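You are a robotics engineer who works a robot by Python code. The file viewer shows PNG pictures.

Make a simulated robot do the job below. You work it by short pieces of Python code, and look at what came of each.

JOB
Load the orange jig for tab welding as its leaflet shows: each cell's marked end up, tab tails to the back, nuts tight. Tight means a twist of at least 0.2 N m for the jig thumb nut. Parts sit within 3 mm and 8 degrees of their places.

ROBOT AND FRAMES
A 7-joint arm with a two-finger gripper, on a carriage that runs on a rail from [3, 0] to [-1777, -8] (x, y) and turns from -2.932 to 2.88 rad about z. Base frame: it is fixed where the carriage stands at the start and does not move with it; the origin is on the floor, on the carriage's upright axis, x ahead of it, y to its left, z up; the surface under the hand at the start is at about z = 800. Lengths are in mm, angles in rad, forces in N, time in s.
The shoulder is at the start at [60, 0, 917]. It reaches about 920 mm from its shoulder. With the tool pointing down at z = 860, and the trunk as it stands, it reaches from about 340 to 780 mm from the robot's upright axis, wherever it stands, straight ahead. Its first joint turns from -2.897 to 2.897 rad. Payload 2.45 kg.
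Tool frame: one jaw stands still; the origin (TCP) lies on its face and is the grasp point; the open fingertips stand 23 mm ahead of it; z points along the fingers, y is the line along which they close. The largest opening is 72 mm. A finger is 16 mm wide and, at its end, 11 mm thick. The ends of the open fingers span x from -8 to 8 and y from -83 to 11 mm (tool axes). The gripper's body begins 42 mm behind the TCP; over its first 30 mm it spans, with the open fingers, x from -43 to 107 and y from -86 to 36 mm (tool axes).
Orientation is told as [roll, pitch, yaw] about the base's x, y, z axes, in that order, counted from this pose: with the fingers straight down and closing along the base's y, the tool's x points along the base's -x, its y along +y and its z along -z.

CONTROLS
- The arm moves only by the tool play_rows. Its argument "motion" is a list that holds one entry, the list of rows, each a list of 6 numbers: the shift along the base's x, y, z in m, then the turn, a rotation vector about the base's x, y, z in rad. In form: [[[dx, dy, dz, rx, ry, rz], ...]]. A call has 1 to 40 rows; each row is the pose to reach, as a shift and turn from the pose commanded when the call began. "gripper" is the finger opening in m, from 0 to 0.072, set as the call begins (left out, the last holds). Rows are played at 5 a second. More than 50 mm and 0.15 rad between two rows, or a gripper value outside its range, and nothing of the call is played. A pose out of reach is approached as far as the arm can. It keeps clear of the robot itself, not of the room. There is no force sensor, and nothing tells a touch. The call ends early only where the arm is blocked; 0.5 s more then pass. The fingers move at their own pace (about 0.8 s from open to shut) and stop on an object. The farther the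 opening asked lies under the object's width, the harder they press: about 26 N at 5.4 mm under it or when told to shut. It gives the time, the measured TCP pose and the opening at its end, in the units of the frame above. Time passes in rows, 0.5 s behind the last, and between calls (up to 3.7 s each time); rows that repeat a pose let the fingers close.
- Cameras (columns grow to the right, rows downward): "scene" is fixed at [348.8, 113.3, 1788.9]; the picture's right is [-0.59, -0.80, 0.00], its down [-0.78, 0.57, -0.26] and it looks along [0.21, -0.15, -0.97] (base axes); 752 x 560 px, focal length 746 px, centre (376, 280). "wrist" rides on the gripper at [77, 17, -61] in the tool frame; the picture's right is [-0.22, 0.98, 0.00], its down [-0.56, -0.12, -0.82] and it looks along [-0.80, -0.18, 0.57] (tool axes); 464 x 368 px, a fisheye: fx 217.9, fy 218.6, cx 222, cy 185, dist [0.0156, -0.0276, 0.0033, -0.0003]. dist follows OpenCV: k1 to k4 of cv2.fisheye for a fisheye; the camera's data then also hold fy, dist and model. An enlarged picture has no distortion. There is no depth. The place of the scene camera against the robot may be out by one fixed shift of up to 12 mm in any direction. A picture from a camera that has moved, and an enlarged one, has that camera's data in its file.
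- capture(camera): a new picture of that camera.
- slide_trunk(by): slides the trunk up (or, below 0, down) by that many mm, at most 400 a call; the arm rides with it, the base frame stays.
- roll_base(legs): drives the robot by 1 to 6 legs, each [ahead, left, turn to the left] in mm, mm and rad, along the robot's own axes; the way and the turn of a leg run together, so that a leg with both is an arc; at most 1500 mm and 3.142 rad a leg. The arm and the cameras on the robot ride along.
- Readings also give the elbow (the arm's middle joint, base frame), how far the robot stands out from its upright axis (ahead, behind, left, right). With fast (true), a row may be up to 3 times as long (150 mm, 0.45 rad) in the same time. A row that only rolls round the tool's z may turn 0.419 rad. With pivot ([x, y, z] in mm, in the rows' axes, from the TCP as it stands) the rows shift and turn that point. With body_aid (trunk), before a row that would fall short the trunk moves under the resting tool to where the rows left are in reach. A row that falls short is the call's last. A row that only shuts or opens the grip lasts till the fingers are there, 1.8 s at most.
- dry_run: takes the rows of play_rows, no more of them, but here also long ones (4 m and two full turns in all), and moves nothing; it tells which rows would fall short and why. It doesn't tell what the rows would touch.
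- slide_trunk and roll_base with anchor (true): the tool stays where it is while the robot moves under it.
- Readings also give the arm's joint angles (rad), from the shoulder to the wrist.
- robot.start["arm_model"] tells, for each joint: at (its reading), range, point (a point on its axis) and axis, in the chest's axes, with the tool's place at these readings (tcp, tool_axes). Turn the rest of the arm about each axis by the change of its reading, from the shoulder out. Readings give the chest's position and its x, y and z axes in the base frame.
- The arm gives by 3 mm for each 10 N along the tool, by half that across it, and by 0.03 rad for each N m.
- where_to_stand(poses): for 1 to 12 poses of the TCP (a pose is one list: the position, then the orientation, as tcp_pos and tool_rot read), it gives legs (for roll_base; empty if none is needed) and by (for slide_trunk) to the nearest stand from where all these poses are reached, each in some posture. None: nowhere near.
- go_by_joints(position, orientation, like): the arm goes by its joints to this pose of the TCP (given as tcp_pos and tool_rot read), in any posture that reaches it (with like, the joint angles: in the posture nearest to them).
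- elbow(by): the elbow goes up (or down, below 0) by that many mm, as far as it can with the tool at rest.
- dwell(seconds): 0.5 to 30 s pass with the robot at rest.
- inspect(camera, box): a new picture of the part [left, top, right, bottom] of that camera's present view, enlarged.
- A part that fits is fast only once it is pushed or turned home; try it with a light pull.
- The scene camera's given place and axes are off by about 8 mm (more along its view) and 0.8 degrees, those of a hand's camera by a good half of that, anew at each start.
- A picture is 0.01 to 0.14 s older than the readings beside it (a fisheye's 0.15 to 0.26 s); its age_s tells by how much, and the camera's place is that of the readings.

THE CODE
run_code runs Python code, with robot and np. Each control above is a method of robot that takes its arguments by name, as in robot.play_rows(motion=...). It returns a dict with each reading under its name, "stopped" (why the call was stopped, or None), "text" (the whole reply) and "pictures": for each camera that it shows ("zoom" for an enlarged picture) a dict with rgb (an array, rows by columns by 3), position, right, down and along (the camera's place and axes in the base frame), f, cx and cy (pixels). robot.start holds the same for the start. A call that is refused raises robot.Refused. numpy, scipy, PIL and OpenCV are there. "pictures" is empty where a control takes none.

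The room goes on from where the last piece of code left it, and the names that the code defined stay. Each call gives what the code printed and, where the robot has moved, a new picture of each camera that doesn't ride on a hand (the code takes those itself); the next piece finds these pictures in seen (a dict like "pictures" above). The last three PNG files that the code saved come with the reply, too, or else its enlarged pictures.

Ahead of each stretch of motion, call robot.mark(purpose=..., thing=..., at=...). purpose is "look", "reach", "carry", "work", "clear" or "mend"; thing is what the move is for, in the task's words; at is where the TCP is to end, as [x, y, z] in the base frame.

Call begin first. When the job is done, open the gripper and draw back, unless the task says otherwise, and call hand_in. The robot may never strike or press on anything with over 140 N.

Request:
begin()

```text
The code runs in /workdir/runs/start0.
t: 0.0
tcp_pos: [397.6, -200.2, 1074.9]
tool_rot: [-0.001, -0.002, 0.0]
grip_width: 72.1
joint angles: [0.162, 0.091, -0.405, 1.794, -0.398, 1.499, -1.014]
elbow: [127.9, -26.9, 1317.6]
trunk travel left (down, up): [-400.0, 190.0]
robot x, y, heading: [-1.4, -3.2, -0.001]
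stands out: [462.0, 1988.0, 218.0, 286.0]
chest position: [-0.2, -0.2, 916.4]
chest axes: [[1.0, 0.0, 0.0], [0.0, 1.0, 0.0], [0.0, 0.0, 1.0]]
at 0 s; pictures: scene
```

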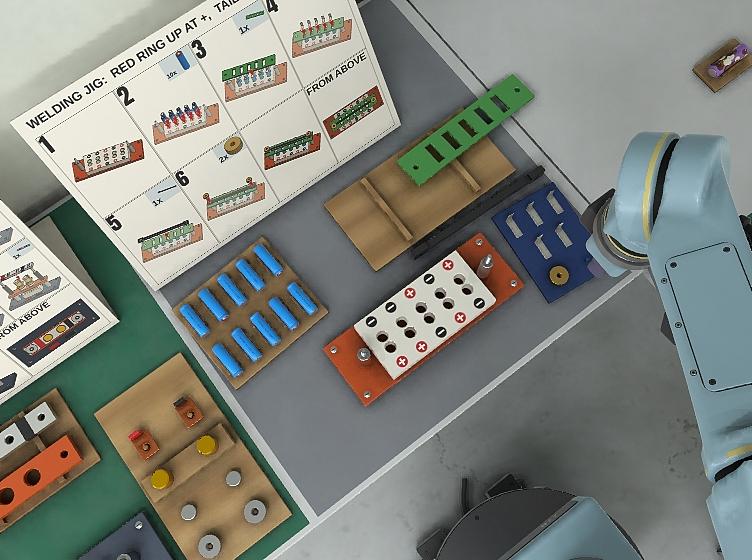

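```python
import json
from PIL import Image
s=robot.start
for k,v in s.items():
    if k not in('pictures','text'): print(k,v)
print({k:(v if k!='rgb' else v.shape) for k,v in s['pictures']['scene'].items()})
def zoom(cam,box,name):
    r=robot.inspect(camera=cam,box=box)
    p=r['pictures']['zoom']
    Image.fromarray(p['rgb']).save(name+'.png')
    print(name,p['rgb'].shape,p['f'],p['cx'],p['cy'])
    return p
z1=zoom('scene',[0,70,250,290],'a')
z2=zoom('scene',[170,0,410,200],'b')
z3=zoom('scene',[310,220,540,410],'c')
```

```text
stopped None
t 0.0
tcp_pos [397.6, -200.2, 1074.9]
tool_rot [-0.001, -0.002, 0.0]
grip_width 72.1
joint angles [0.162, 0.091, -0.405, 1.794, -0.398, 1.499, -1.014]
elbow [127.9, -26.9, 1317.6]
trunk travel left (down, up) [-400.0, 190.0]
robot x, y, heading [-1.4, -3.2, -0.001]
stands out [462.0, 1988.0, 218.0, 286.0]
chest position [-0.2, -0.2, 916.4]
chest axes [[1.0, 0.0, 0.0], [0.0, 1.0, 0.0], [0.0, 0.0, 1.0]]
arm_model {'at': [0.16284, 0.09163, -0.40474, 1.7935, -0.39776, 1.49976, -1.01351], 'range': [[-2.86234, 2.86234], [-1.46608, 2.05949], [-2.56563, 2.56563], [0.03491, 2.56563], [-2.86234, 2.86234], [-2.86234, 2.86234], [-3.00197, 3.00197]], 'point': [[60.0, 0.0, -168.4], [60.0, 0.0, 0.0], [71.0, -1.8, 121.2], [128.8, -26.6, 401.0], [222.1, -85.6, 406.1], [398.1, -200.3, 339.6], [398.2, -200.4, 269.6]], 'axis': [[0.0, 0.0, -1.0], [0.162, 0.9868, 0.0], [0.0903, -0.0148, 0.9958], [0.5359, 0.8435, -0.036], [0.7988, -0.5204, -0.3019], [0.7356, 0.4577, -0.4993], [0.0015, -0.0005, -1.0]], 'slides': [False, False, False, False, False, False, False], 'tcp': [398.4, -200.4, 158.0], 'tool_axes': [[-1.0, -0.0001, -0.0015], [-0.0001, 1.0, -0.0005], [0.0015, -0.0005, -1.0]]}
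{'position': array([ 348.8,  113.3, 1788.9]), 'right': array([-0.5947, -0.8039,  0.    ]), 'down': array([-0.7771,  0.5749, -0.256 ]), 'along': array([ 0.2058, -0.1522, -0.9667]), 'f': 745.6, 'cx': 376.0, 'cy': 280.0, 'age_s': 0.103, 'rgb': (560, 752, 3)}
a (560, 752, 3) 1897.9 957.1 534.5
b (560, 752, 3) 2087.7 616.8 784.0
c (560, 752, 3) 2197.6 231.6 176.8
at 0 s; pictures: a.png, b.png, c.png
```

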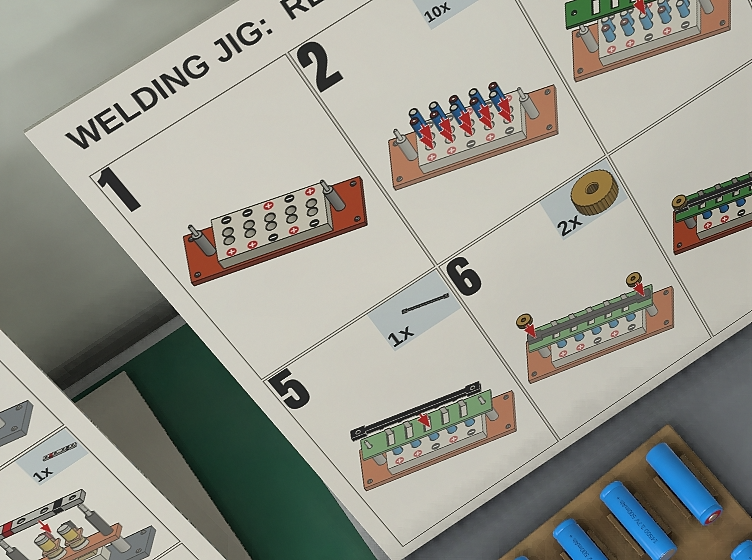

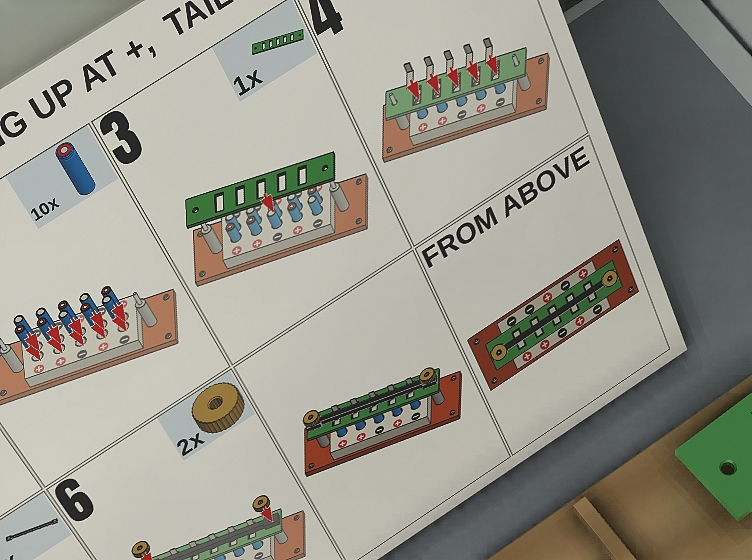

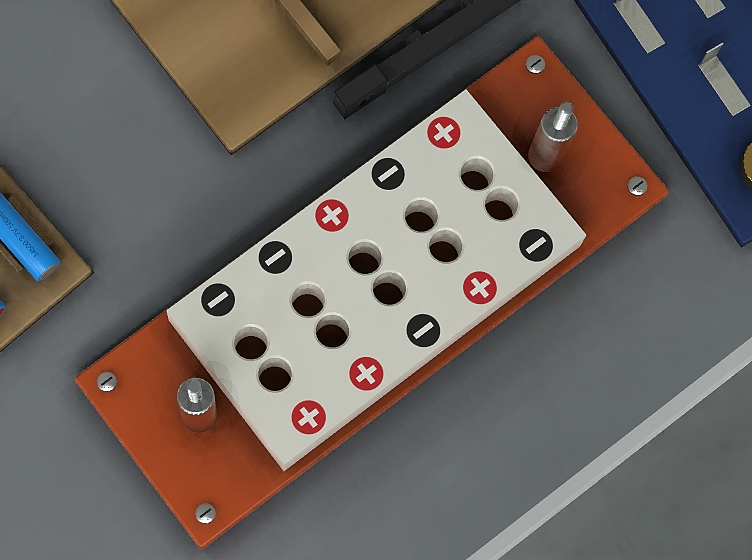

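```python
z4=zoom('scene',[160,225,340,395],'a')
z5=zoom('scene',[470,160,630,310],'b')
z6=zoom('scene',[310,60,560,280],'c')
```

```text
a (560, 752, 3) 2456.1 791.1 181.2
b (560, 752, 3) 2783.6 -273.6 448.0
c (560, 752, 3) 1897.9 225.8 560.0
at 0 s; pictures: a.png, b.png, c.png
```

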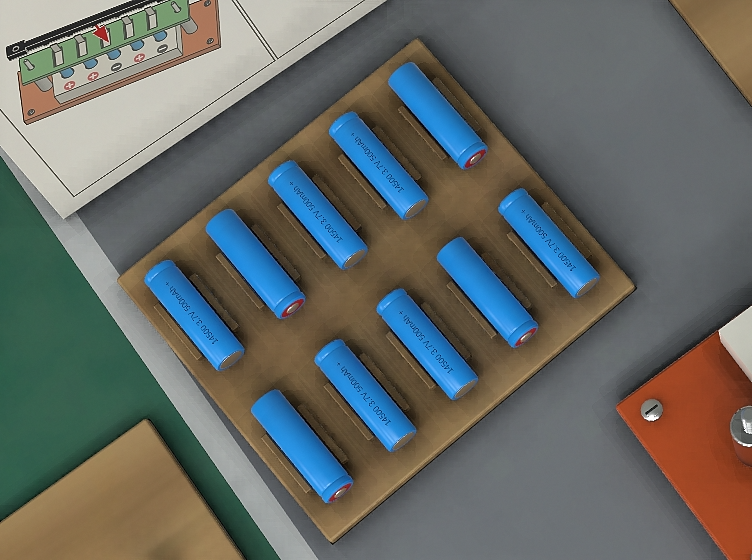

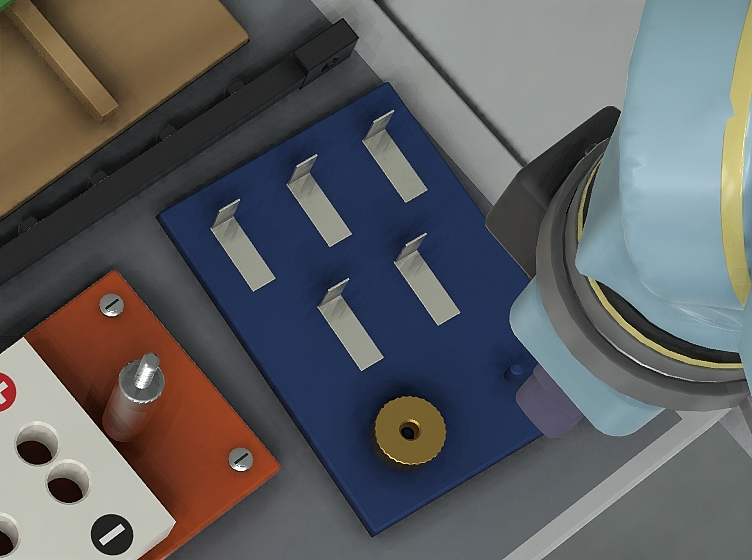

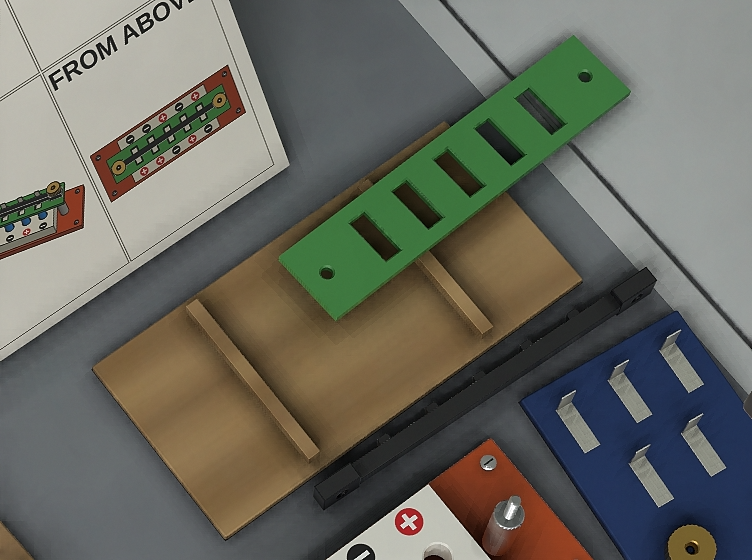

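```python
z=zoom('scene',[260,0,385,93],'a')
z=zoom('scene',[290,60,415,153],'b')
z=zoom('scene',[120,170,275,270],'c')
```

```text
a (560, 752, 3) 4485.6 697.9 1684.5
b (560, 752, 3) 4485.6 517.4 1323.8
c (560, 752, 3) 3617.4 1242.0 571.1
at 0 s; pictures: a.png, b.png, c.png
```

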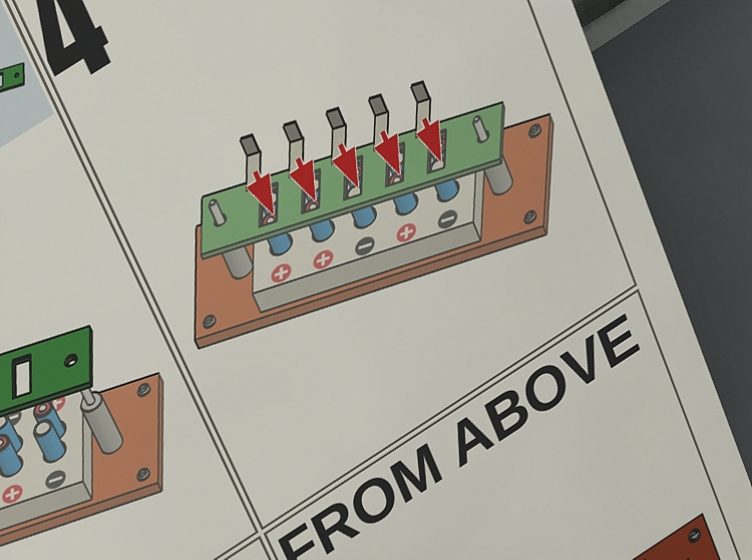

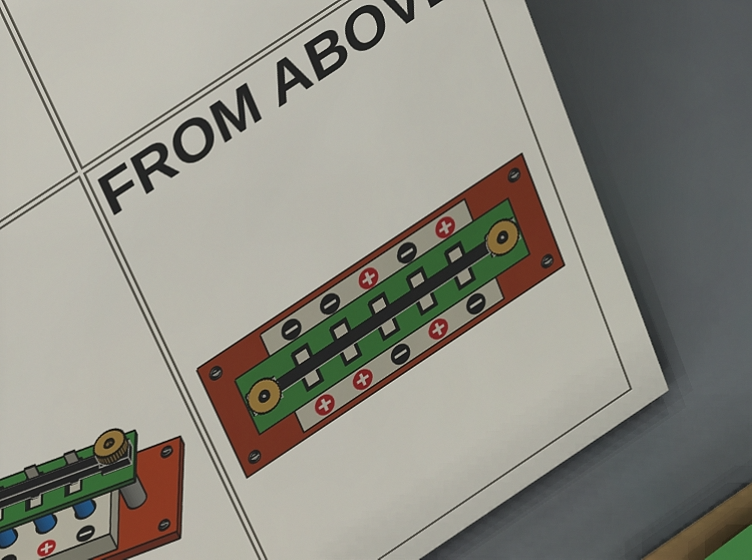

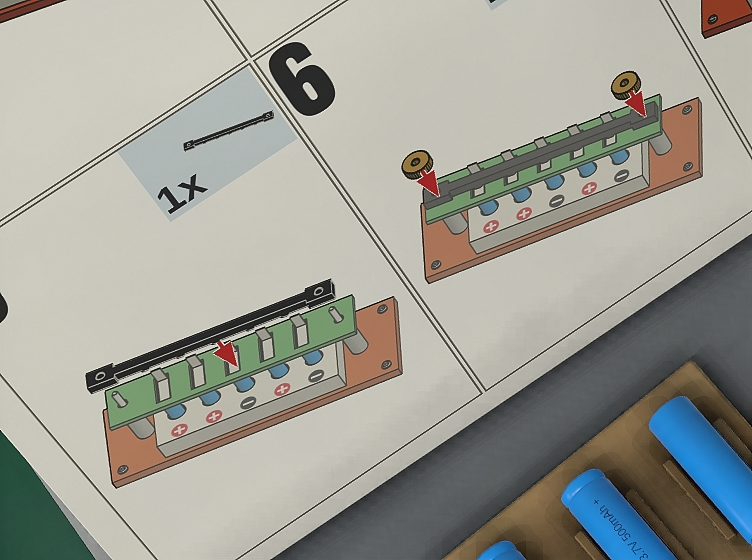

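```python
z=zoom('scene',[395,175,520,268],'a')
z=zoom('scene',[450,120,575,213],'b')
r=robot.capture(camera='wrist'); w0=r['pictures']['wrist']
print({k:(v if k!='rgb' else v.shape) for k,v in w0.items()})
Image.fromarray(w0['rgb']).resize((928,736),Image.LANCZOS).save('c.png')
```

```text
a (560, 752, 3) 4485.6 -114.3 631.9
b (560, 752, 3) 4485.6 -445.2 962.8
{'position': array([ 321.5, -184.4, 1135.8]), 'right': array([ 0.2173,  0.9761, -0.0024]), 'down': array([ 0.558 , -0.1223,  0.8208]), 'along': array([ 0.8009, -0.1797, -0.5713]), 'f': 217.9, 'cx': 222.0, 'cy': 185.0, 'fy': 218.6, 'dist': array([ 0.0156, -0.0276,  0.0033, -0.0003]), 'model': 'fisheye', 'age_s': 0.249, 'rgb': (368, 464, 3)}
at 0 s; pictures: a.png, b.png, c.png
```

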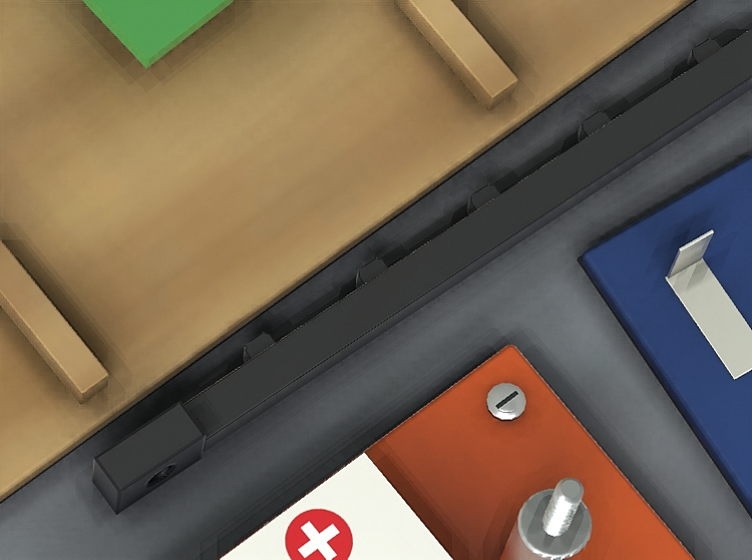

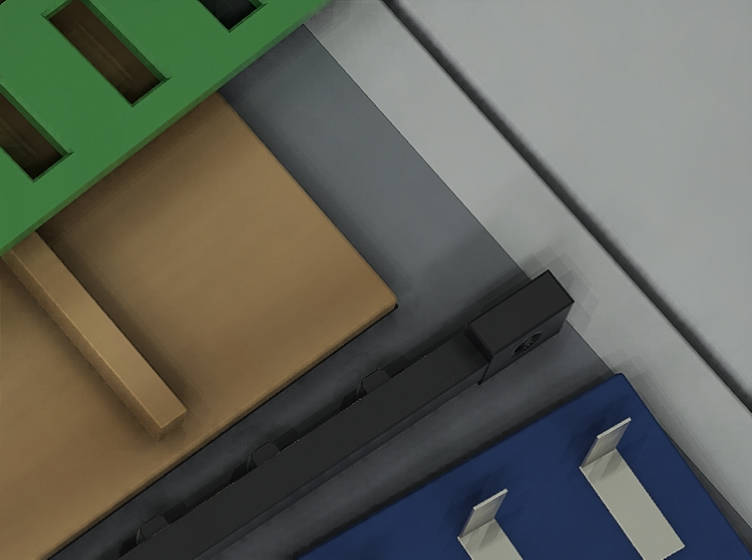

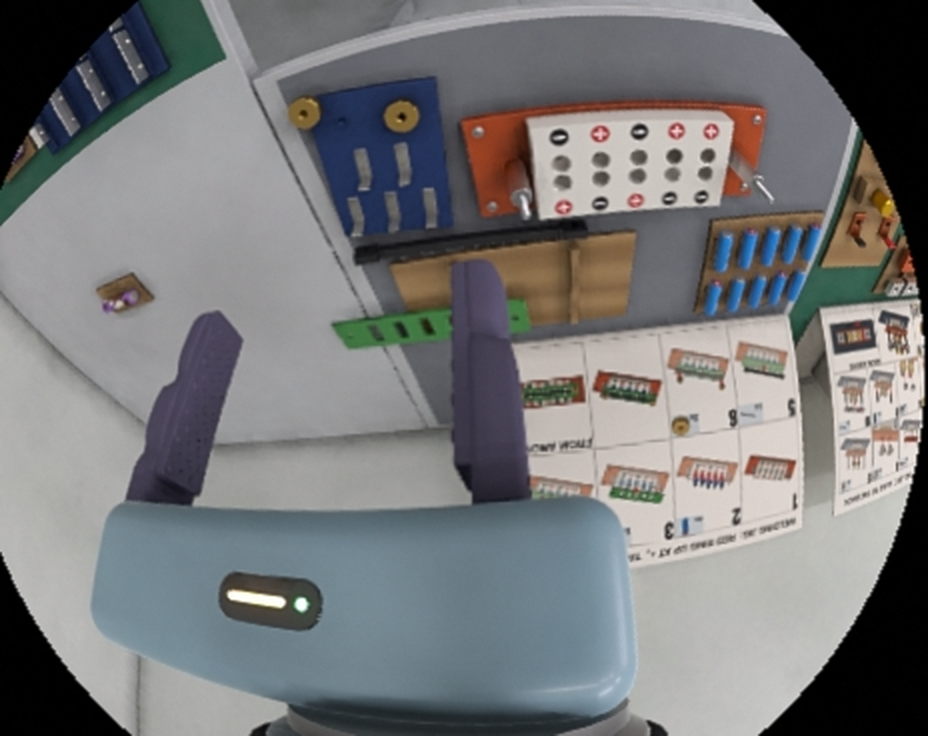

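```python
wa=zoom('wrist',[130,20,250,130],'a')
wb=zoom('wrist',[220,30,400,130],'b')
wc=zoom('wrist',[155,100,330,190],'c')
for p in (wa,wb,wc): print({k:(v if k!='rgb' else v.shape) for k,v in p.items()})
```

```text
a (464, 464, 3) 602.7 356.6 619.6
b (464, 464, 3) 310.7 3.2 471.6
c (464, 464, 3) 511.8 171.0 340.3
{'position': array([ 321.5, -184.4, 1135.8]), 'right': array([ 0.2173,  0.9761, -0.0024]), 'down': array([ 0.558 , -0.1223,  0.8208]), 'along': array([ 0.8009, -0.1797, -0.5713]), 'f': 602.7, 'cx': 356.6, 'cy': 619.6, 'age_s': 0.249, 'rgb': (464, 464, 3)}
{'position': array([ 321.5, -184.4, 1135.8]), 'right': array([ 0.2173,  0.9761, -0.0024]), 'down': array([ 0.558 , -0.1223,  0.8208]), 'along': array([ 0.8009, -0.1797, -0.5713]), 'f': 310.7, 'cx': 3.2, 'cy': 471.6, 'age_s': 0.249, 'rgb': (464, 464, 3)}
{'position': array([ 321.5, -184.4, 1135.8]), 'right': array([ 0.2173,  0.9761, -0.0024]), 'down': array([ 0.558 , -0.1223,  0.8208]), 'along': array([ 0.8009, -0.1797, -0.5713]), 'f': 511.8, 'cx': 171.0, 'cy': 340.3, 'age_s': 0.249, 'rgb': (464, 464, 3)}
at 0 s; pictures: a.png, b.png, c.png
```

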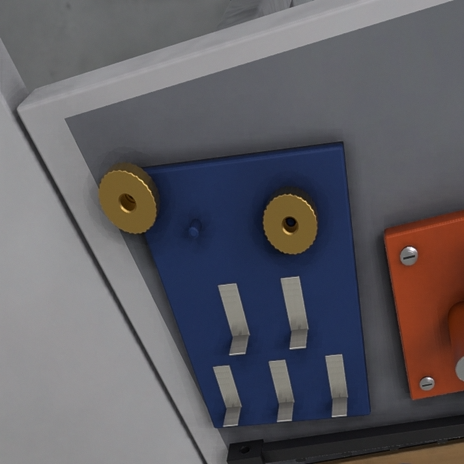

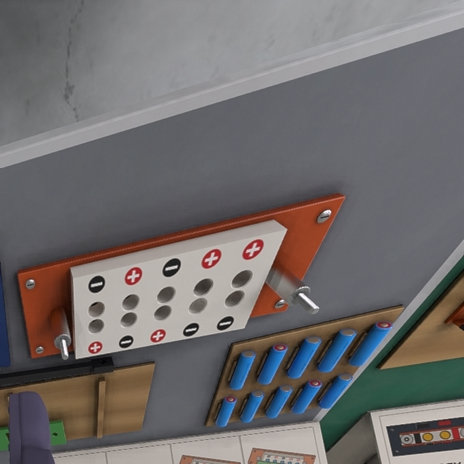

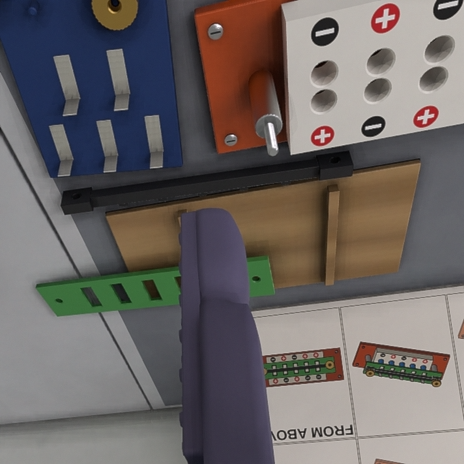

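```python
import cv2
from scipy.spatial.transform import Rotation as Rot
np.set_printoptions(precision=2,suppress=True,linewidth=160)
def Rm(p): return np.array([p['right'],p['down'],p['along']],float)
def ray(p,u,v):
    if p.get('model')=='fisheye':
        K=np.array([[p['f'],0,p['cx']],[0,p['fy'],p['cy']],[0,0,1.]])
        x=(u-p['cx'])/p['f'];y=(v-p['cy'])/p['fy'];rd=np.hypot(x,y);th=rd;k=p['dist']
        for _ in range(20): th=rd/(1+k[0]*th**2+k[1]*th**4+k[2]*th**6+k[3]*th**8)
        d=np.array([np.sin(th)*x/max(rd,1e-9),np.sin(th)*y/max(rd,1e-9),np.cos(th)])
    else: d=np.array([(u-p['cx'])/p['f'],(v-p['cy'])/p.get('fy',p['f']),1.])
    d=d@Rm(p); return d/np.linalg.norm(d)
def proj(p,P):
    c=(np.asarray(P,float)-p['position'])@Rm(p).T
    if p.get('model')=='fisheye':
        r=np.hypot(c[...,0],c[...,1]);th=np.arctan2(r,c[...,2]);k=p['dist']
        td=th*(1+k[0]*th**2+k[1]*th**4+k[2]*th**6+k[3]*th**8)/np.maximum(r,1e-9)
        return np.stack([p['cx']+p['f']*c[...,0]*td,p['cy']+p['fy']*c[...,1]*td],-1)
    return np.stack([p['cx']+p['f']*c[...,0]/c[...,2],p['cy']+p.get('fy',p['f'])*c[...,1]/c[...,2]],-1)
def onz(p,u,v,z):
    d=ray(p,u,v);return p['position']+d*(z-p['position'][2])/d[2]
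def tri(*obs):
    A=np.zeros((3,3));b=np.zeros(3)
    for p,u,v in obs:
        d=ray(p,u,v);M=np.eye(3)-np.outer(d,d);A+=M;b+=M@p['position']
    P=np.linalg.solve(A,b)
    return P,[float(np.linalg.norm(np.cross(P-p['position'],ray(p,u,v)))) for p,u,v in obs]
def insp(cam,box): return robot.inspect(camera=cam,box=[int(b) for b in box])['pictures']['zoom']
# 6x mosaic of the scene
def mosaic(x0,y0,x1,y1):
    base=robot.capture(camera='scene')['pictures']['scene']
    S=6;W=(x1-x0)*S;H=(y1-y0)*S
    M=dict(base);M['f']=base['f']*S;M['cx']=(base['cx']-x0)*S;M['cy']=(base['cy']-y0)*S
    out=np.zeros((H,W,3),np.uint8)
    for yy in range(y0,y1,88):
        for xx in range(x0,x1,120):
            xa=min(xx,752-125);ya=min(yy,560-93)
            p=insp('scene',[xa,ya,xa+125,ya+93])
            k=M['f']/p['f']
            A=np.array([[k,0,M['cx']-k*p['cx']],[0,k,M['cy']-k*p['cy']]])
            w=cv2.warpAffine(p['rgb'],A,(W,H),flags=cv2.INTER_LINEAR)
            m=cv2.warpAffine(np.full(p['rgb'].shape[:2],255,np.uint8),A,(W,H))>254
            out[m]=w[m]
    M['rgb']=out;return M
def top(p,xr,yr,z,s=3,grid=20,name=None):
    # picture: right = -y, up = +x
    ys=np.arange(yr[1],yr[0],-1/s);xs=np.arange(xr[1],xr[0],-1/s)
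    Y,X=np.meshgrid(ys,xs);uv=proj(p,np.stack([X,Y,np.full_like(X,z)],-1)).astype(np.float32)
    im=cv2.remap(p['rgb'],uv[...,0],uv[...,1],cv2.INTER_CUBIC)
    if grid:
        for x in range(int(np.ceil(xr[0]/grid)*grid),int(xr[1]),grid):
            r=int(round((xr[1]-x)*s));cv2.line(im,(0,r),(8,r),(255,255,0),1);cv2.putText(im,str(x),(10,r+4),0,.35,(255,255,0),1)
            for y in range(int(np.ceil(yr[0]/grid)*grid),int(yr[1]),grid):
                cv2.drawMarker(im,(int(round((yr[1]-y)*s)),r),(255,255,0),cv2.MARKER_CROSS,3,1)
        for y in range(int(np.ceil(yr[0]/grid)*grid),int(yr[1]),grid):
            c=int(round((yr[1]-y)*s));cv2.line(im,(c,0),(c,8),(255,255,0),1);cv2.putText(im,str(y),(c-12,20),0,.35,(255,255,0),1)
    if name: Image.fromarray(im).save(name+'.png')
    return im
M0=mosaic(140,50,660,430)
top(M0,(330,760),(-380,260),800,s=2,grid=40,name='a');
```

```text
at 0 s; pictures: a.png
```

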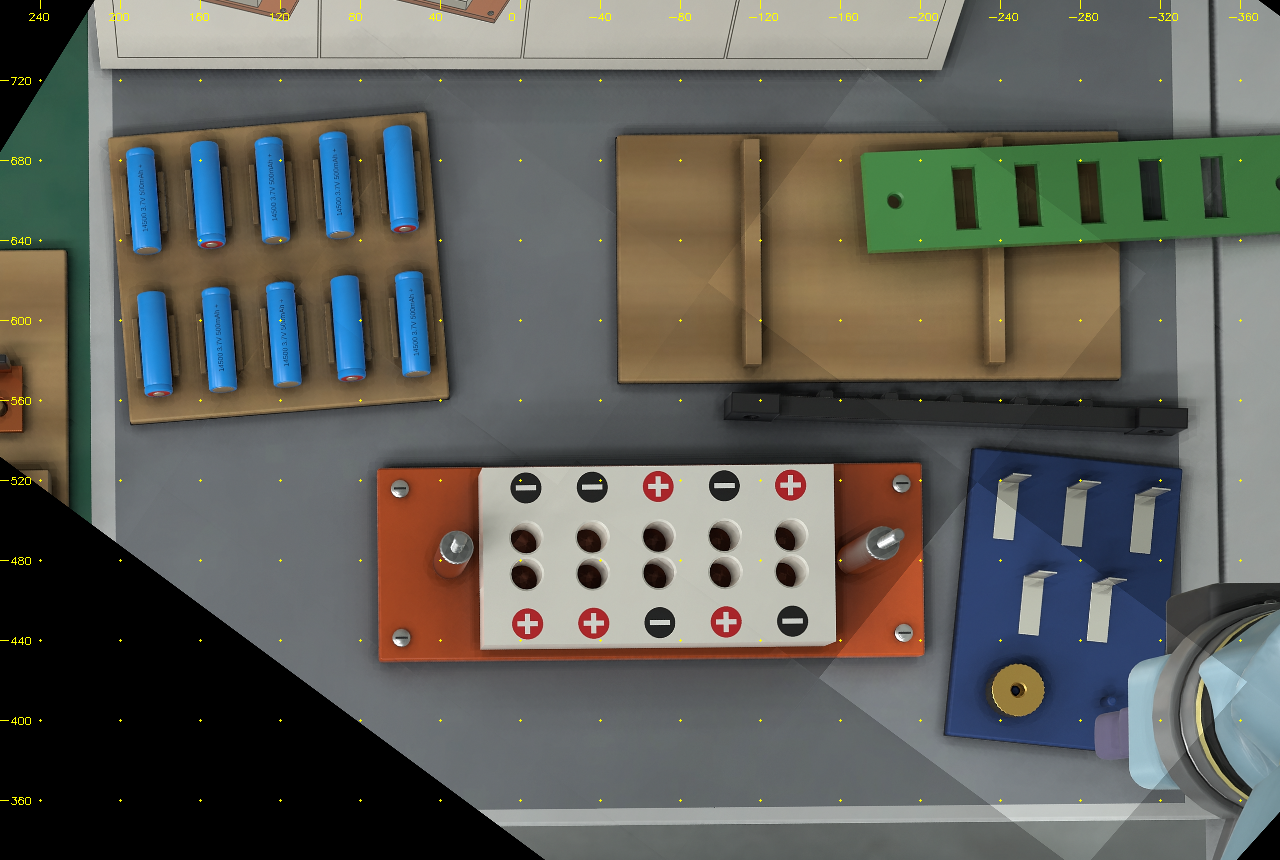

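```python
import time,pickle
def fish_rays(p,S):
    H,W=368*S,464*S
    u,v=np.meshgrid((np.arange(W)+.5)/S,(np.arange(H)+.5)/S)
    x=(u-p['cx'])/p['f'];y=(v-p['cy'])/p['fy'];rd=np.hypot(x,y);th=rd.copy();k=p['dist']
    for _ in range(8): th=rd/(1+k[0]*th**2+k[1]*th**4+k[2]*th**6+k[3]*th**8)
    t=np.tan(np.minimum(th,1.5))/np.maximum(rd,1e-9)
    return (x*t).astype(np.float32),(y*t).astype(np.float32)
SW=5
FX,FY=fish_rays(w0,SW)
def wshot(box=(0,0,464,368),step=58):
    r=robot.capture(camera='wrist');b=r['pictures']['wrist']
    out=cv2.resize(b['rgb'],(464*SW,368*SW),interpolation=cv2.INTER_CUBIC)
    for y in range(box[1],box[3],step):
        for x in range(box[0],box[2],step):
            x1=min(x+step,464);y1=min(y+step,368)
            if np.hypot((x+x1)/2-222,(y+y1)/2-185)>225: continue
            try: p=insp('wrist',[max(x-3,0),max(y-3,0),min(x1+3,464),min(y1+3,368)])
            except Exception as e: continue
            sl=(slice(y*SW,y1*SW),slice(x*SW,x1*SW))
            mx=FX[sl]*p['f']+p['cx']-.5;my=FY[sl]*p['f']+p['cy']-.5
            t=cv2.remap(p['rgb'],mx.astype(np.float32),my.astype(np.float32),cv2.INTER_LINEAR)
            ok=(mx>=0)&(my>=0)&(mx<=p['rgb'].shape[1]-1)&(my<=p['rgb'].shape[0]-1)
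            out[sl][ok]=t[ok]
    M=dict(b);M['rgb']=out;M['f']=b['f']*SW;M['fy']=b['fy']*SW;M['cx']=b['cx']*SW-.5;M['cy']=b['cy']*SW-.5
    M['raw']=b['rgb'];M['read']={k:v for k,v in r.items() if k not in('pictures','text')}
    return M
t0=time.time();W0=wshot((116,0,464,290));print(time.time()-t0,W0['read'])
top(W0,(330,760),(-380,260),800,s=2,grid=40,name='a');
Image.fromarray(W0['rgb'][100:1000,650:2150]).save('b.png')
```

```text
26.25822353363037 {'stopped': None, 'taken': ''}
at 0 s; pictures: a.png, b.png
```

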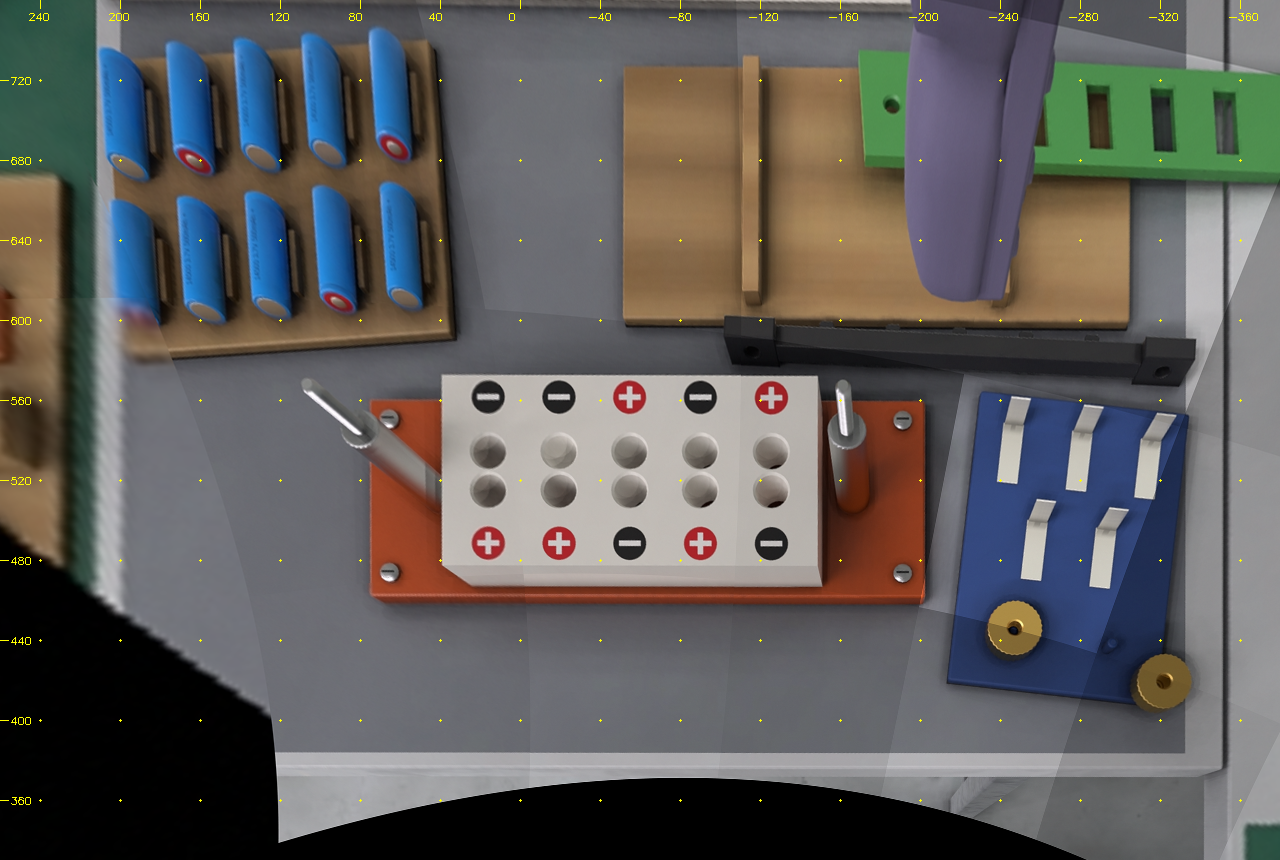

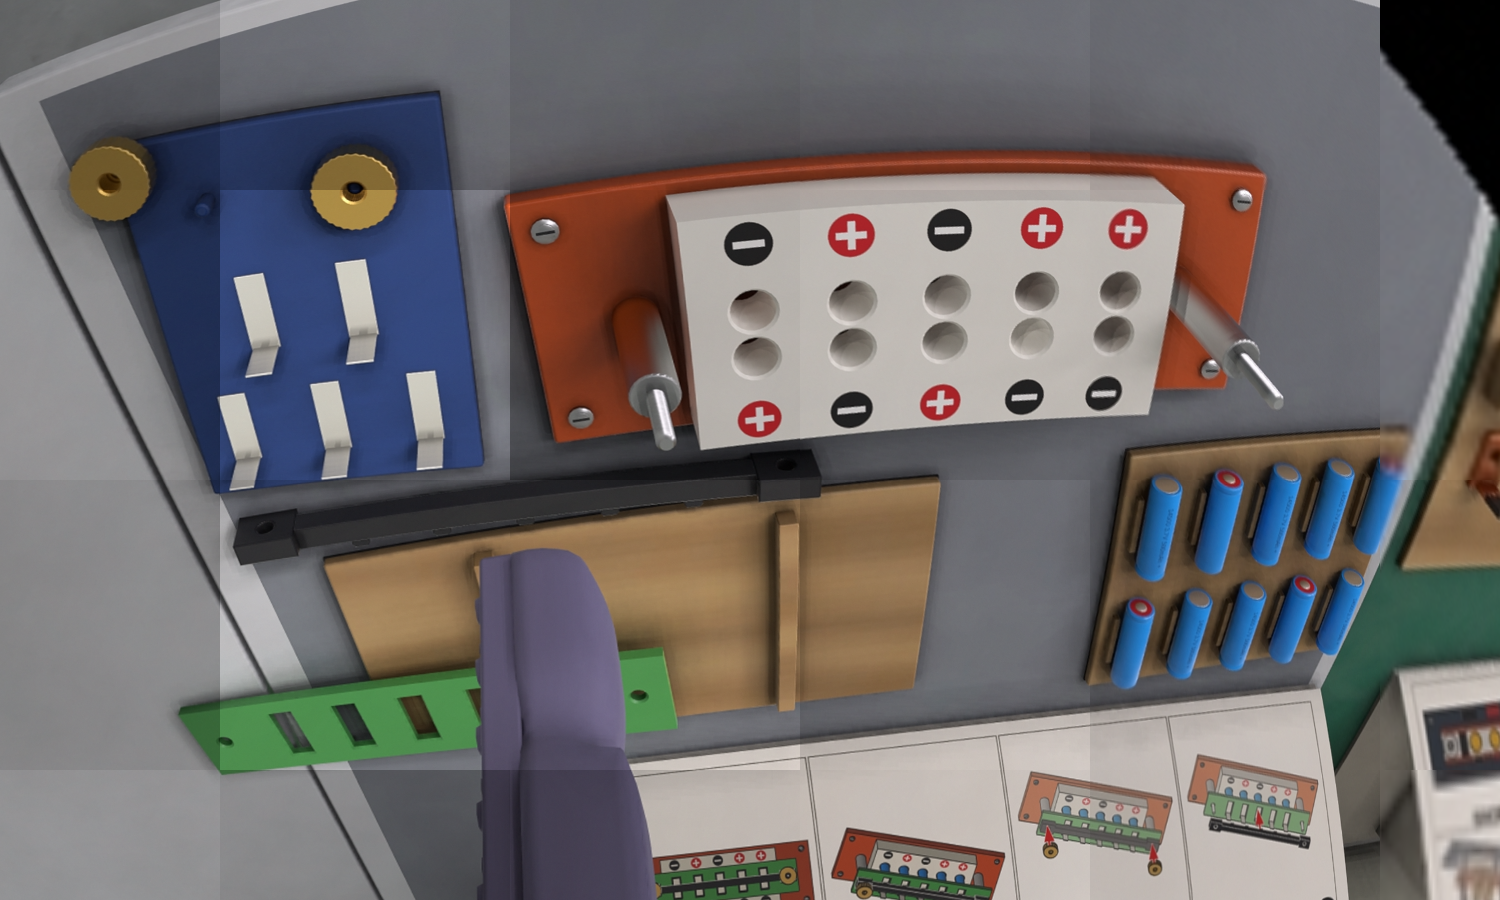

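```python
from scipy import ndimage as ndi
from scipy.optimize import least_squares
def blob(p,P,rad=11,s=8,mode='dark',show=False):
    # centroid of a disc near P (on plane z=P[2]); returns pixel in p and the diameter
    P=np.array(P,float)
    for it in range(3):
        im=top(p,(P[0]-rad,P[0]+rad),(P[1]-rad,P[1]+rad),P[2],s=s,grid=0).astype(float)
        if mode=='dark':
            g=im[...,1];g=g/np.median(np.r_[g[0],g[-1],g[:,0],g[:,-1]]) if False else g
            bg=np.percentile(g,80);fg=np.percentile(g,15);m=g<(bg+fg)/2
        elif mode=='screw':
            m=(im[...,2]/(im[...,0]+1))>0.6
        m=ndi.binary_fill_holes(ndi.binary_closing(m,iterations=2));l,n=ndi.label(m)
        if n==0: return None
        c=l[l.shape[0]//2,l.shape[1]//2]
        if c==0: c=1+np.argmax(ndi.sum(m,l,range(1,n+1)))
        r_,c_=ndi.center_of_mass(l==c);A=(l==c).sum()/s/s
        P=np.array([P[0]+rad-r_/s,P[1]+rad-c_/s,P[2]])
    return proj(p,P),2*np.sqrt(A/np.pi),P
OBS={}  # name -> list of (picname,u,v)
PICS={'M0':M0,'W0':W0}
def add(name,pn,uv): OBS.setdefault(name,{})[pn]=np.array(uv,float)
def t2(px,py): return [760-py/2,260-px/2,800]
sm={'b':[(526,488),(592,487),(658,486),(724,486),(790,485)],'f':[(527,623),(593,623),(659,622),(726,622),(792,621)]}
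wm={'b':[(488,397),(558,397),(629,397),(700,397),(771,398)],'f':[(488,543),(559,543),(629,543),(700,543),(771,544)]}
for pn,mm in(('M0',sm),('W0',wm)):
    for k in 'bf':
        for i,q in enumerate(mm[k]):
            uv,d,P=blob(PICS[pn],t2(*q));add(f'm{k}{i}',pn,uv);print(pn,k,i,P,round(d,2))
for pn,qs in(('M0',[(400,488),(902,483),(401,637),(904,633)]),('W0',[(389,419),(903,420),(389,572),(903,573)])):
    for i,q in enumerate(qs):
        uv,d,P=blob(PICS[pn],t2(*q),rad=7,mode='screw');add(f'sc{i}',pn,uv);print(pn,i,P,d)
a=top(M0,(380,720),(-400,-140),800,s=3,grid=20);b=top(W0,(400,740),(-400,-140),800,s=3,grid=20)
Image.fromarray(np.hstack([a,b])).save('a.png')
a=top(M0,(450,720),(-20,220),800,s=3,grid=20);b=top(W0,(490,760),(-20,220),800,s=3,grid=20)
Image.fromarray(np.hstack([a,b])).save('b.png')
```

```text
M0 b 0 [516.26  -2.72 800.  ] 15.47
M0 b 1 [516.66 -35.88 800.  ] 15.48
M0 b 2 [517.   -68.86 800.  ] 15.41
M0 b 3 [ 517.34 -101.92  800.  ] 15.43
M0 b 4 [ 517.67 -135.09  800.  ] 15.51
M0 f 0 [448.3   -3.58 800.  ] 15.53
M0 f 1 [448.62 -36.65 800.  ] 15.52
M0 f 2 [448.93 -69.69 800.  ] 15.46
M0 f 3 [ 449.28 -102.85  800.  ] 15.52
M0 f 4 [ 449.66 -136.06  800.  ] 15.52
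W0 b 0 [561.74  16.14 800.  ] 16.4
W0 b 1 [561.69 -19.23 800.  ] 16.53
W0 b 2 [561.62 -54.57 800.  ] 16.47
W0 b 3 [561.55 -89.95 800.  ] 16.44
W0 b 4 [ 561.32 -125.48  800.  ] 16.54
W0 f 0 [488.69  16.07 800.  ] 16.48
W0 f 1 [488.63 -19.31 800.  ] 16.58
W0 f 2 [488.57 -54.62 800.  ] 16.47
W0 f 3 [488.52 -89.98 800.  ] 16.5
W0 f 4 [ 488.4  -125.47  800.  ] 16.55
M0 0 [515.79  60.32 800.  ] 8.948454097949536
M0 1 [ 518.38 -190.5   800.  ] 9.016007275073903
M0 2 [441.25  59.53 800.  ] 8.977309413636053
M0 3 [ 443.74 -191.68  800.  ] 9.042447235868243
W0 0 [548.15  67.87 800.  ] 13.39653286130402
W0 1 [ 550.02 -191.09  800.  ] 9.277016518091493
W0 2 [473.98  65.46 800.  ] 9.447017219142786
W0 3 [ 473.57 -191.08  800.  ] 9.249096275414898
at 0 s; pictures: a.png, b.png
```

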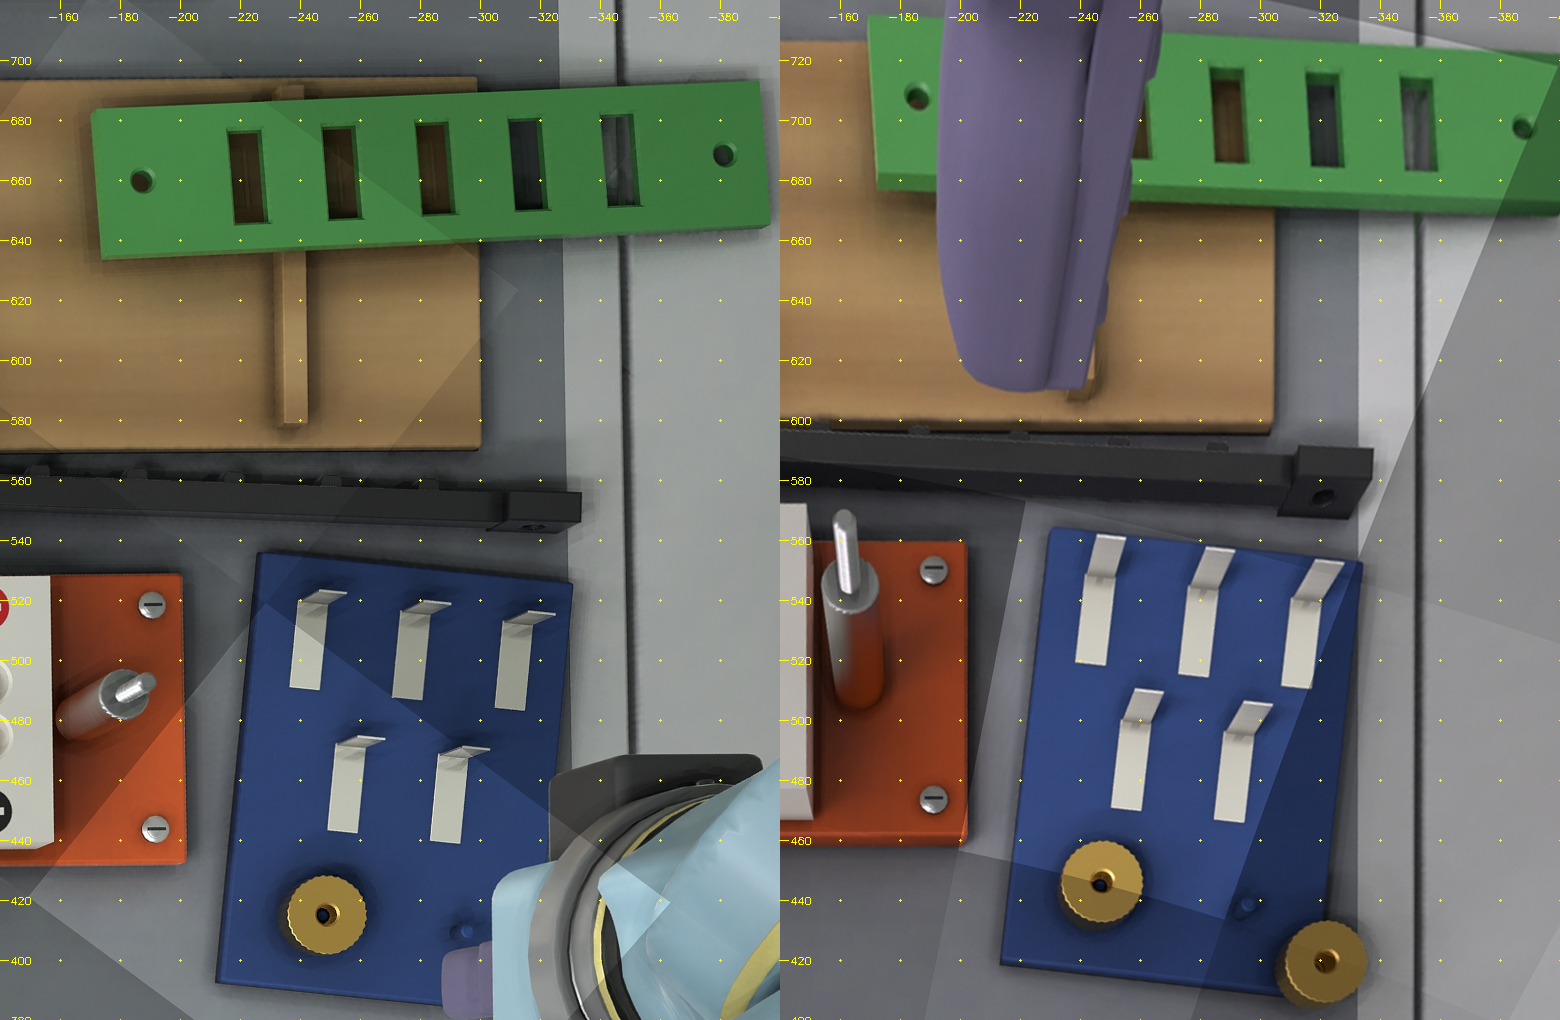

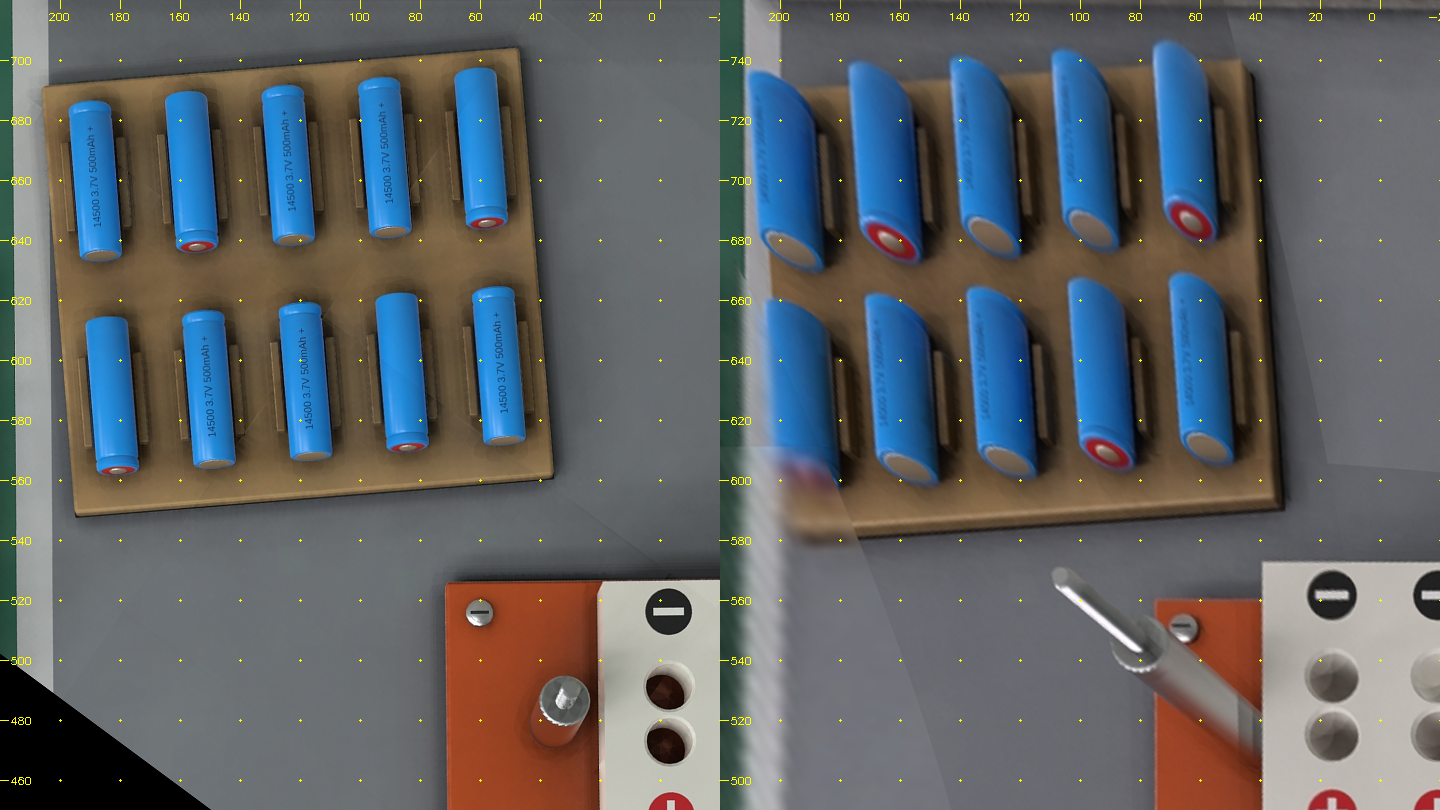

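```python
la={'phL':((143,180),(917,96)),'phR':((725,154),(1522,127)),'pcFL':((91,110),(867,16)),'studR':((148,681),(844,519)),'postR':((125,694),(850,583)),'nut1':((327,915),(1101,881)),
't0n':((290,686),(1076,662)),'t0t':((321,590),(1097,535)),'t2n':((524,710),(1311,688)),'t2t':((555,614),(1344,562)),'blueFL':((259,553),(1052,528)),'barRn':((581,520),(1371,477)),'barRf':((581,493),(1373,449)),'woodNR':((481,447),(1274,425))}
for n,(a,b) in la.items():
    add(n,'M0',proj(M0,[720-a[1]/3,-140-a[0]/3,800]));add(n,'W0',proj(W0,[740-b[1]/3,-140-(b[0]-780)/3,800]))
lb={'B4n':((487,223),(1190,220)),'B1n':((198,246),(892,240)),'F3n':((408,447),(1107,453)),'F4n':((504,440),(1207,447)),'F1n':((214,464),(907,466)),'studL':((568,686),(1061,576)),'postL':((564,700),(1137,643)),'trFR':((519,48),(1243,60)),'trNR':((552,474),(1274,497))}
for n,(a,b) in lb.items():
    add(n,'M0',proj(M0,[720-a[1]/3,220-a[0]/3,800]));add(n,'W0',proj(W0,[760-b[1]/3,220-(b[0]-720)/3,800]))
add('sc0','W0',proj(W0,[760-627/3,220-(1183-720)/3,800]))
add('railL','M0',proj(M0,t2(753,362)));add('railL','W0',proj(W0,t2(752,290)))
def corr(p,x):
    q=dict(p);R=Rot.from_rotvec(x[3:6]).as_matrix()
    q['position']=p['position']+x[:3]
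    for k in('right','down','along'): q[k]=R@p[k]
    return q
def ortho(p):
    U,_,Vt=np.linalg.svd(Rm(p));R=U@Vt;p['right'],p['down'],p['along']=R
ortho(M0);ortho(W0)
names=list(OBS)
def solve(x,full=False):
    S=corr(M0,x[:6]);W=corr(W0,x[6:12]);res=[];PP={}
    for n in names:
        a=OBS[n]['M0'];b=OBS[n]['W0'];P,_=tri((S,*a),(W,*b));PP[n]=P
        d1=ray(S,*a);d2=ray(W,*b);nn=np.cross(d1,d2);nn/=np.linalg.norm(nn)
        res.append((S['position']-W['position'])@nn/(0.1 if n[0]=='m' else 0.4))
    zs=np.array([PP[n][2] for n in names if n[0]=='m']);res+=list((zs-zs.mean())/0.2)
    zs=np.array([PP[n][2] for n in names if n[:2]=='sc']);res+=list((zs-zs.mean())/0.7)
    res.append((np.linalg.norm(PP['mb0']-PP['mb4'])-128)/0.5)
    res+=list(x[:3]/10)+list(x[3:6]/0.012)+list(x[6:9]/2.5)+list(x[9:]/0.005)
    return (PP,np.array(res)) if full else np.array(res)
so=least_squares(solve,np.zeros(12),x_scale=[1,1,1,.001,.001,.001]*2,loss='soft_l1');print(so.x[:3],so.x[3:6]*57.3,so.x[6:9],so.x[9:]*57.3)
PP,res=solve(so.x,True)
for n,r in zip(names,res): print(n,PP[n],round(r,1))
SC=corr(M0,so.x[:6])
```

```text
[ 8.33 -6.25 -3.5 ] [ 0.2  -1.13 -0.47] [-0.4   0.33  0.21] [-0.21  0.18  0.1 ]
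mb0 [537.13  -3.36 830.89] -0.4
mb1 [537.17 -35.39 831.04] 0.5
mb2 [537.21 -67.31 831.06] 0.2
mb3 [537.28 -99.29 831.07] -0.0
mb4 [ 537.33 -131.39  830.9 ] 0.0
mf0 [471.15  -3.47 830.96] 0.1
mf1 [471.19 -35.43 830.97] 0.0
mf2 [471.23 -67.35 831.01] -0.3
mf3 [471.27 -99.36 831.06] -0.2
mf4 [ 471.38 -131.47  830.88] 0.1
sc0 [541.14  56.58 810.26] -0.3
sc1 [ 541.49 -191.34  810.04] 0.1
sc2 [467.14  56.54 810.03] 0.4
sc3 [ 467.53 -191.45  810.03] 0.0
phL [ 677.48 -185.91  824.56] 1.1
phR [ 691.   -384.87  804.89] 1.9
pcFL [ 700.73 -169.87  825.08] -2.5
studR [ 504.29 -167.38  883.72] 0.2
postR [ 504.2  -167.45  859.77] 0.1
nut1 [ 437.81 -243.99  819.66] 0.3
t0n [ 515.13 -238.4   804.7 ] 0.1
t0t [ 543.09 -241.84  824.13] 1.3
t2n [ 506.35 -315.28  805.64] -0.2
t2t [ 534.62 -317.78  824.55] -0.6
blueFL [ 560.11 -230.13  802.62] -3.0
barRn [ 566.78 -329.83  816.97] 0.9
barRf [ 575.72 -330.3   816.78] -0.2
woodNR [ 594.53 -303.79  802.85] -0.7
B4n [669.74  52.89 812.12] -0.0
B1n [663.22 148.28 811.65] -0.5
F3n [595.73  79.64 811.76] 0.4
F4n [597.9   47.92 811.55] -0.1
F1n [590.94 143.49 811.8 ] -1.1
studL [504.75  33.42 882.78] -0.2
postL [503.98  32.93 859.13] 1.2
trFR [730.75  41.33 804.14] 0.6
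trNR [588.34  31.6  803.69] -0.0
railL [ 602.05 -118.78  811.94] -1.2
at 0 s; pictures: none, as the robot has not moved
```

```python
WC=corr(W0,so.x[6:12])
sc1=corr(robot.start['pictures']['scene'],so.x[:6])
Image.fromarray(W0['rgb'][750:1500,1100:2150]).save('a.png')
Image.fromarray(cv2.resize(sc1['rgb'][:320,:420],None,fx=2.5,fy=2.5,interpolation=cv2.INTER_CUBIC)).save('b.png')
am=robot.start['arm_model']
AT=np.array(am['at']);RNG=np.array(am['range']);PT=np.array(am['point']);AX=np.array(am['axis']);AX/=np.linalg.norm(AX,axis=1)[:,None]
R0=np.diag([-1.,1,-1])
def rpy2R(r): return Rot.from_euler('xyz',r).as_matrix()@R0
def R2rpy(R): return Rot.from_matrix(R@R0.T).as_euler('xyz')
def fk(q,chest=(0,0,916.4),pts=False):
    R=np.eye(3);t=np.array(chest,float);out=[];axs=[]
    for i in range(7):
        out.append(R@PT[i]+t);axs.append(R@AX[i])
        Ri=Rot.from_rotvec(AX[i]*(q[i]-AT[i])).as_matrix()
        t=t+R@(PT[i]-Ri@PT[i]);R=R@Ri
    P=R@np.array(am['tcp'])+t;Rt=R@np.array(am['tool_axes']).T
    return (P,Rt,np.array(out),np.array(axs)) if pts else (P,Rt)
print(fk(AT,pts=True))
```

```text
(array([ 398.4, -200.4, 1074.4]), array([[-1., -0.,  0.],
       [-0.,  1., -0.],
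       [-0., -0., -1.]]), array([[  60. ,    0. ,  748. ],
       [  60. ,    0. ,  916.4],
       [  71. ,   -1.8, 1037.6],
       [ 128.8,  -26.6, 1317.4],
       [ 222.1,  -85.6, 1322.5],
       [ 398.1, -200.3, 1256. ],
       [ 398.2, -200.4, 1186. ]]), array([[ 0.  ,  0.  , -1.  ],
       [ 0.16,  0.99,  0.  ],
       [ 0.09, -0.01,  1.  ],
       [ 0.54,  0.84, -0.04],
       [ 0.8 , -0.52, -0.3 ],
       [ 0.74,  0.46, -0.5 ],
       [ 0.  , -0.  , -1.  ]]))
at 0 s; pictures: a.png, b.png
```

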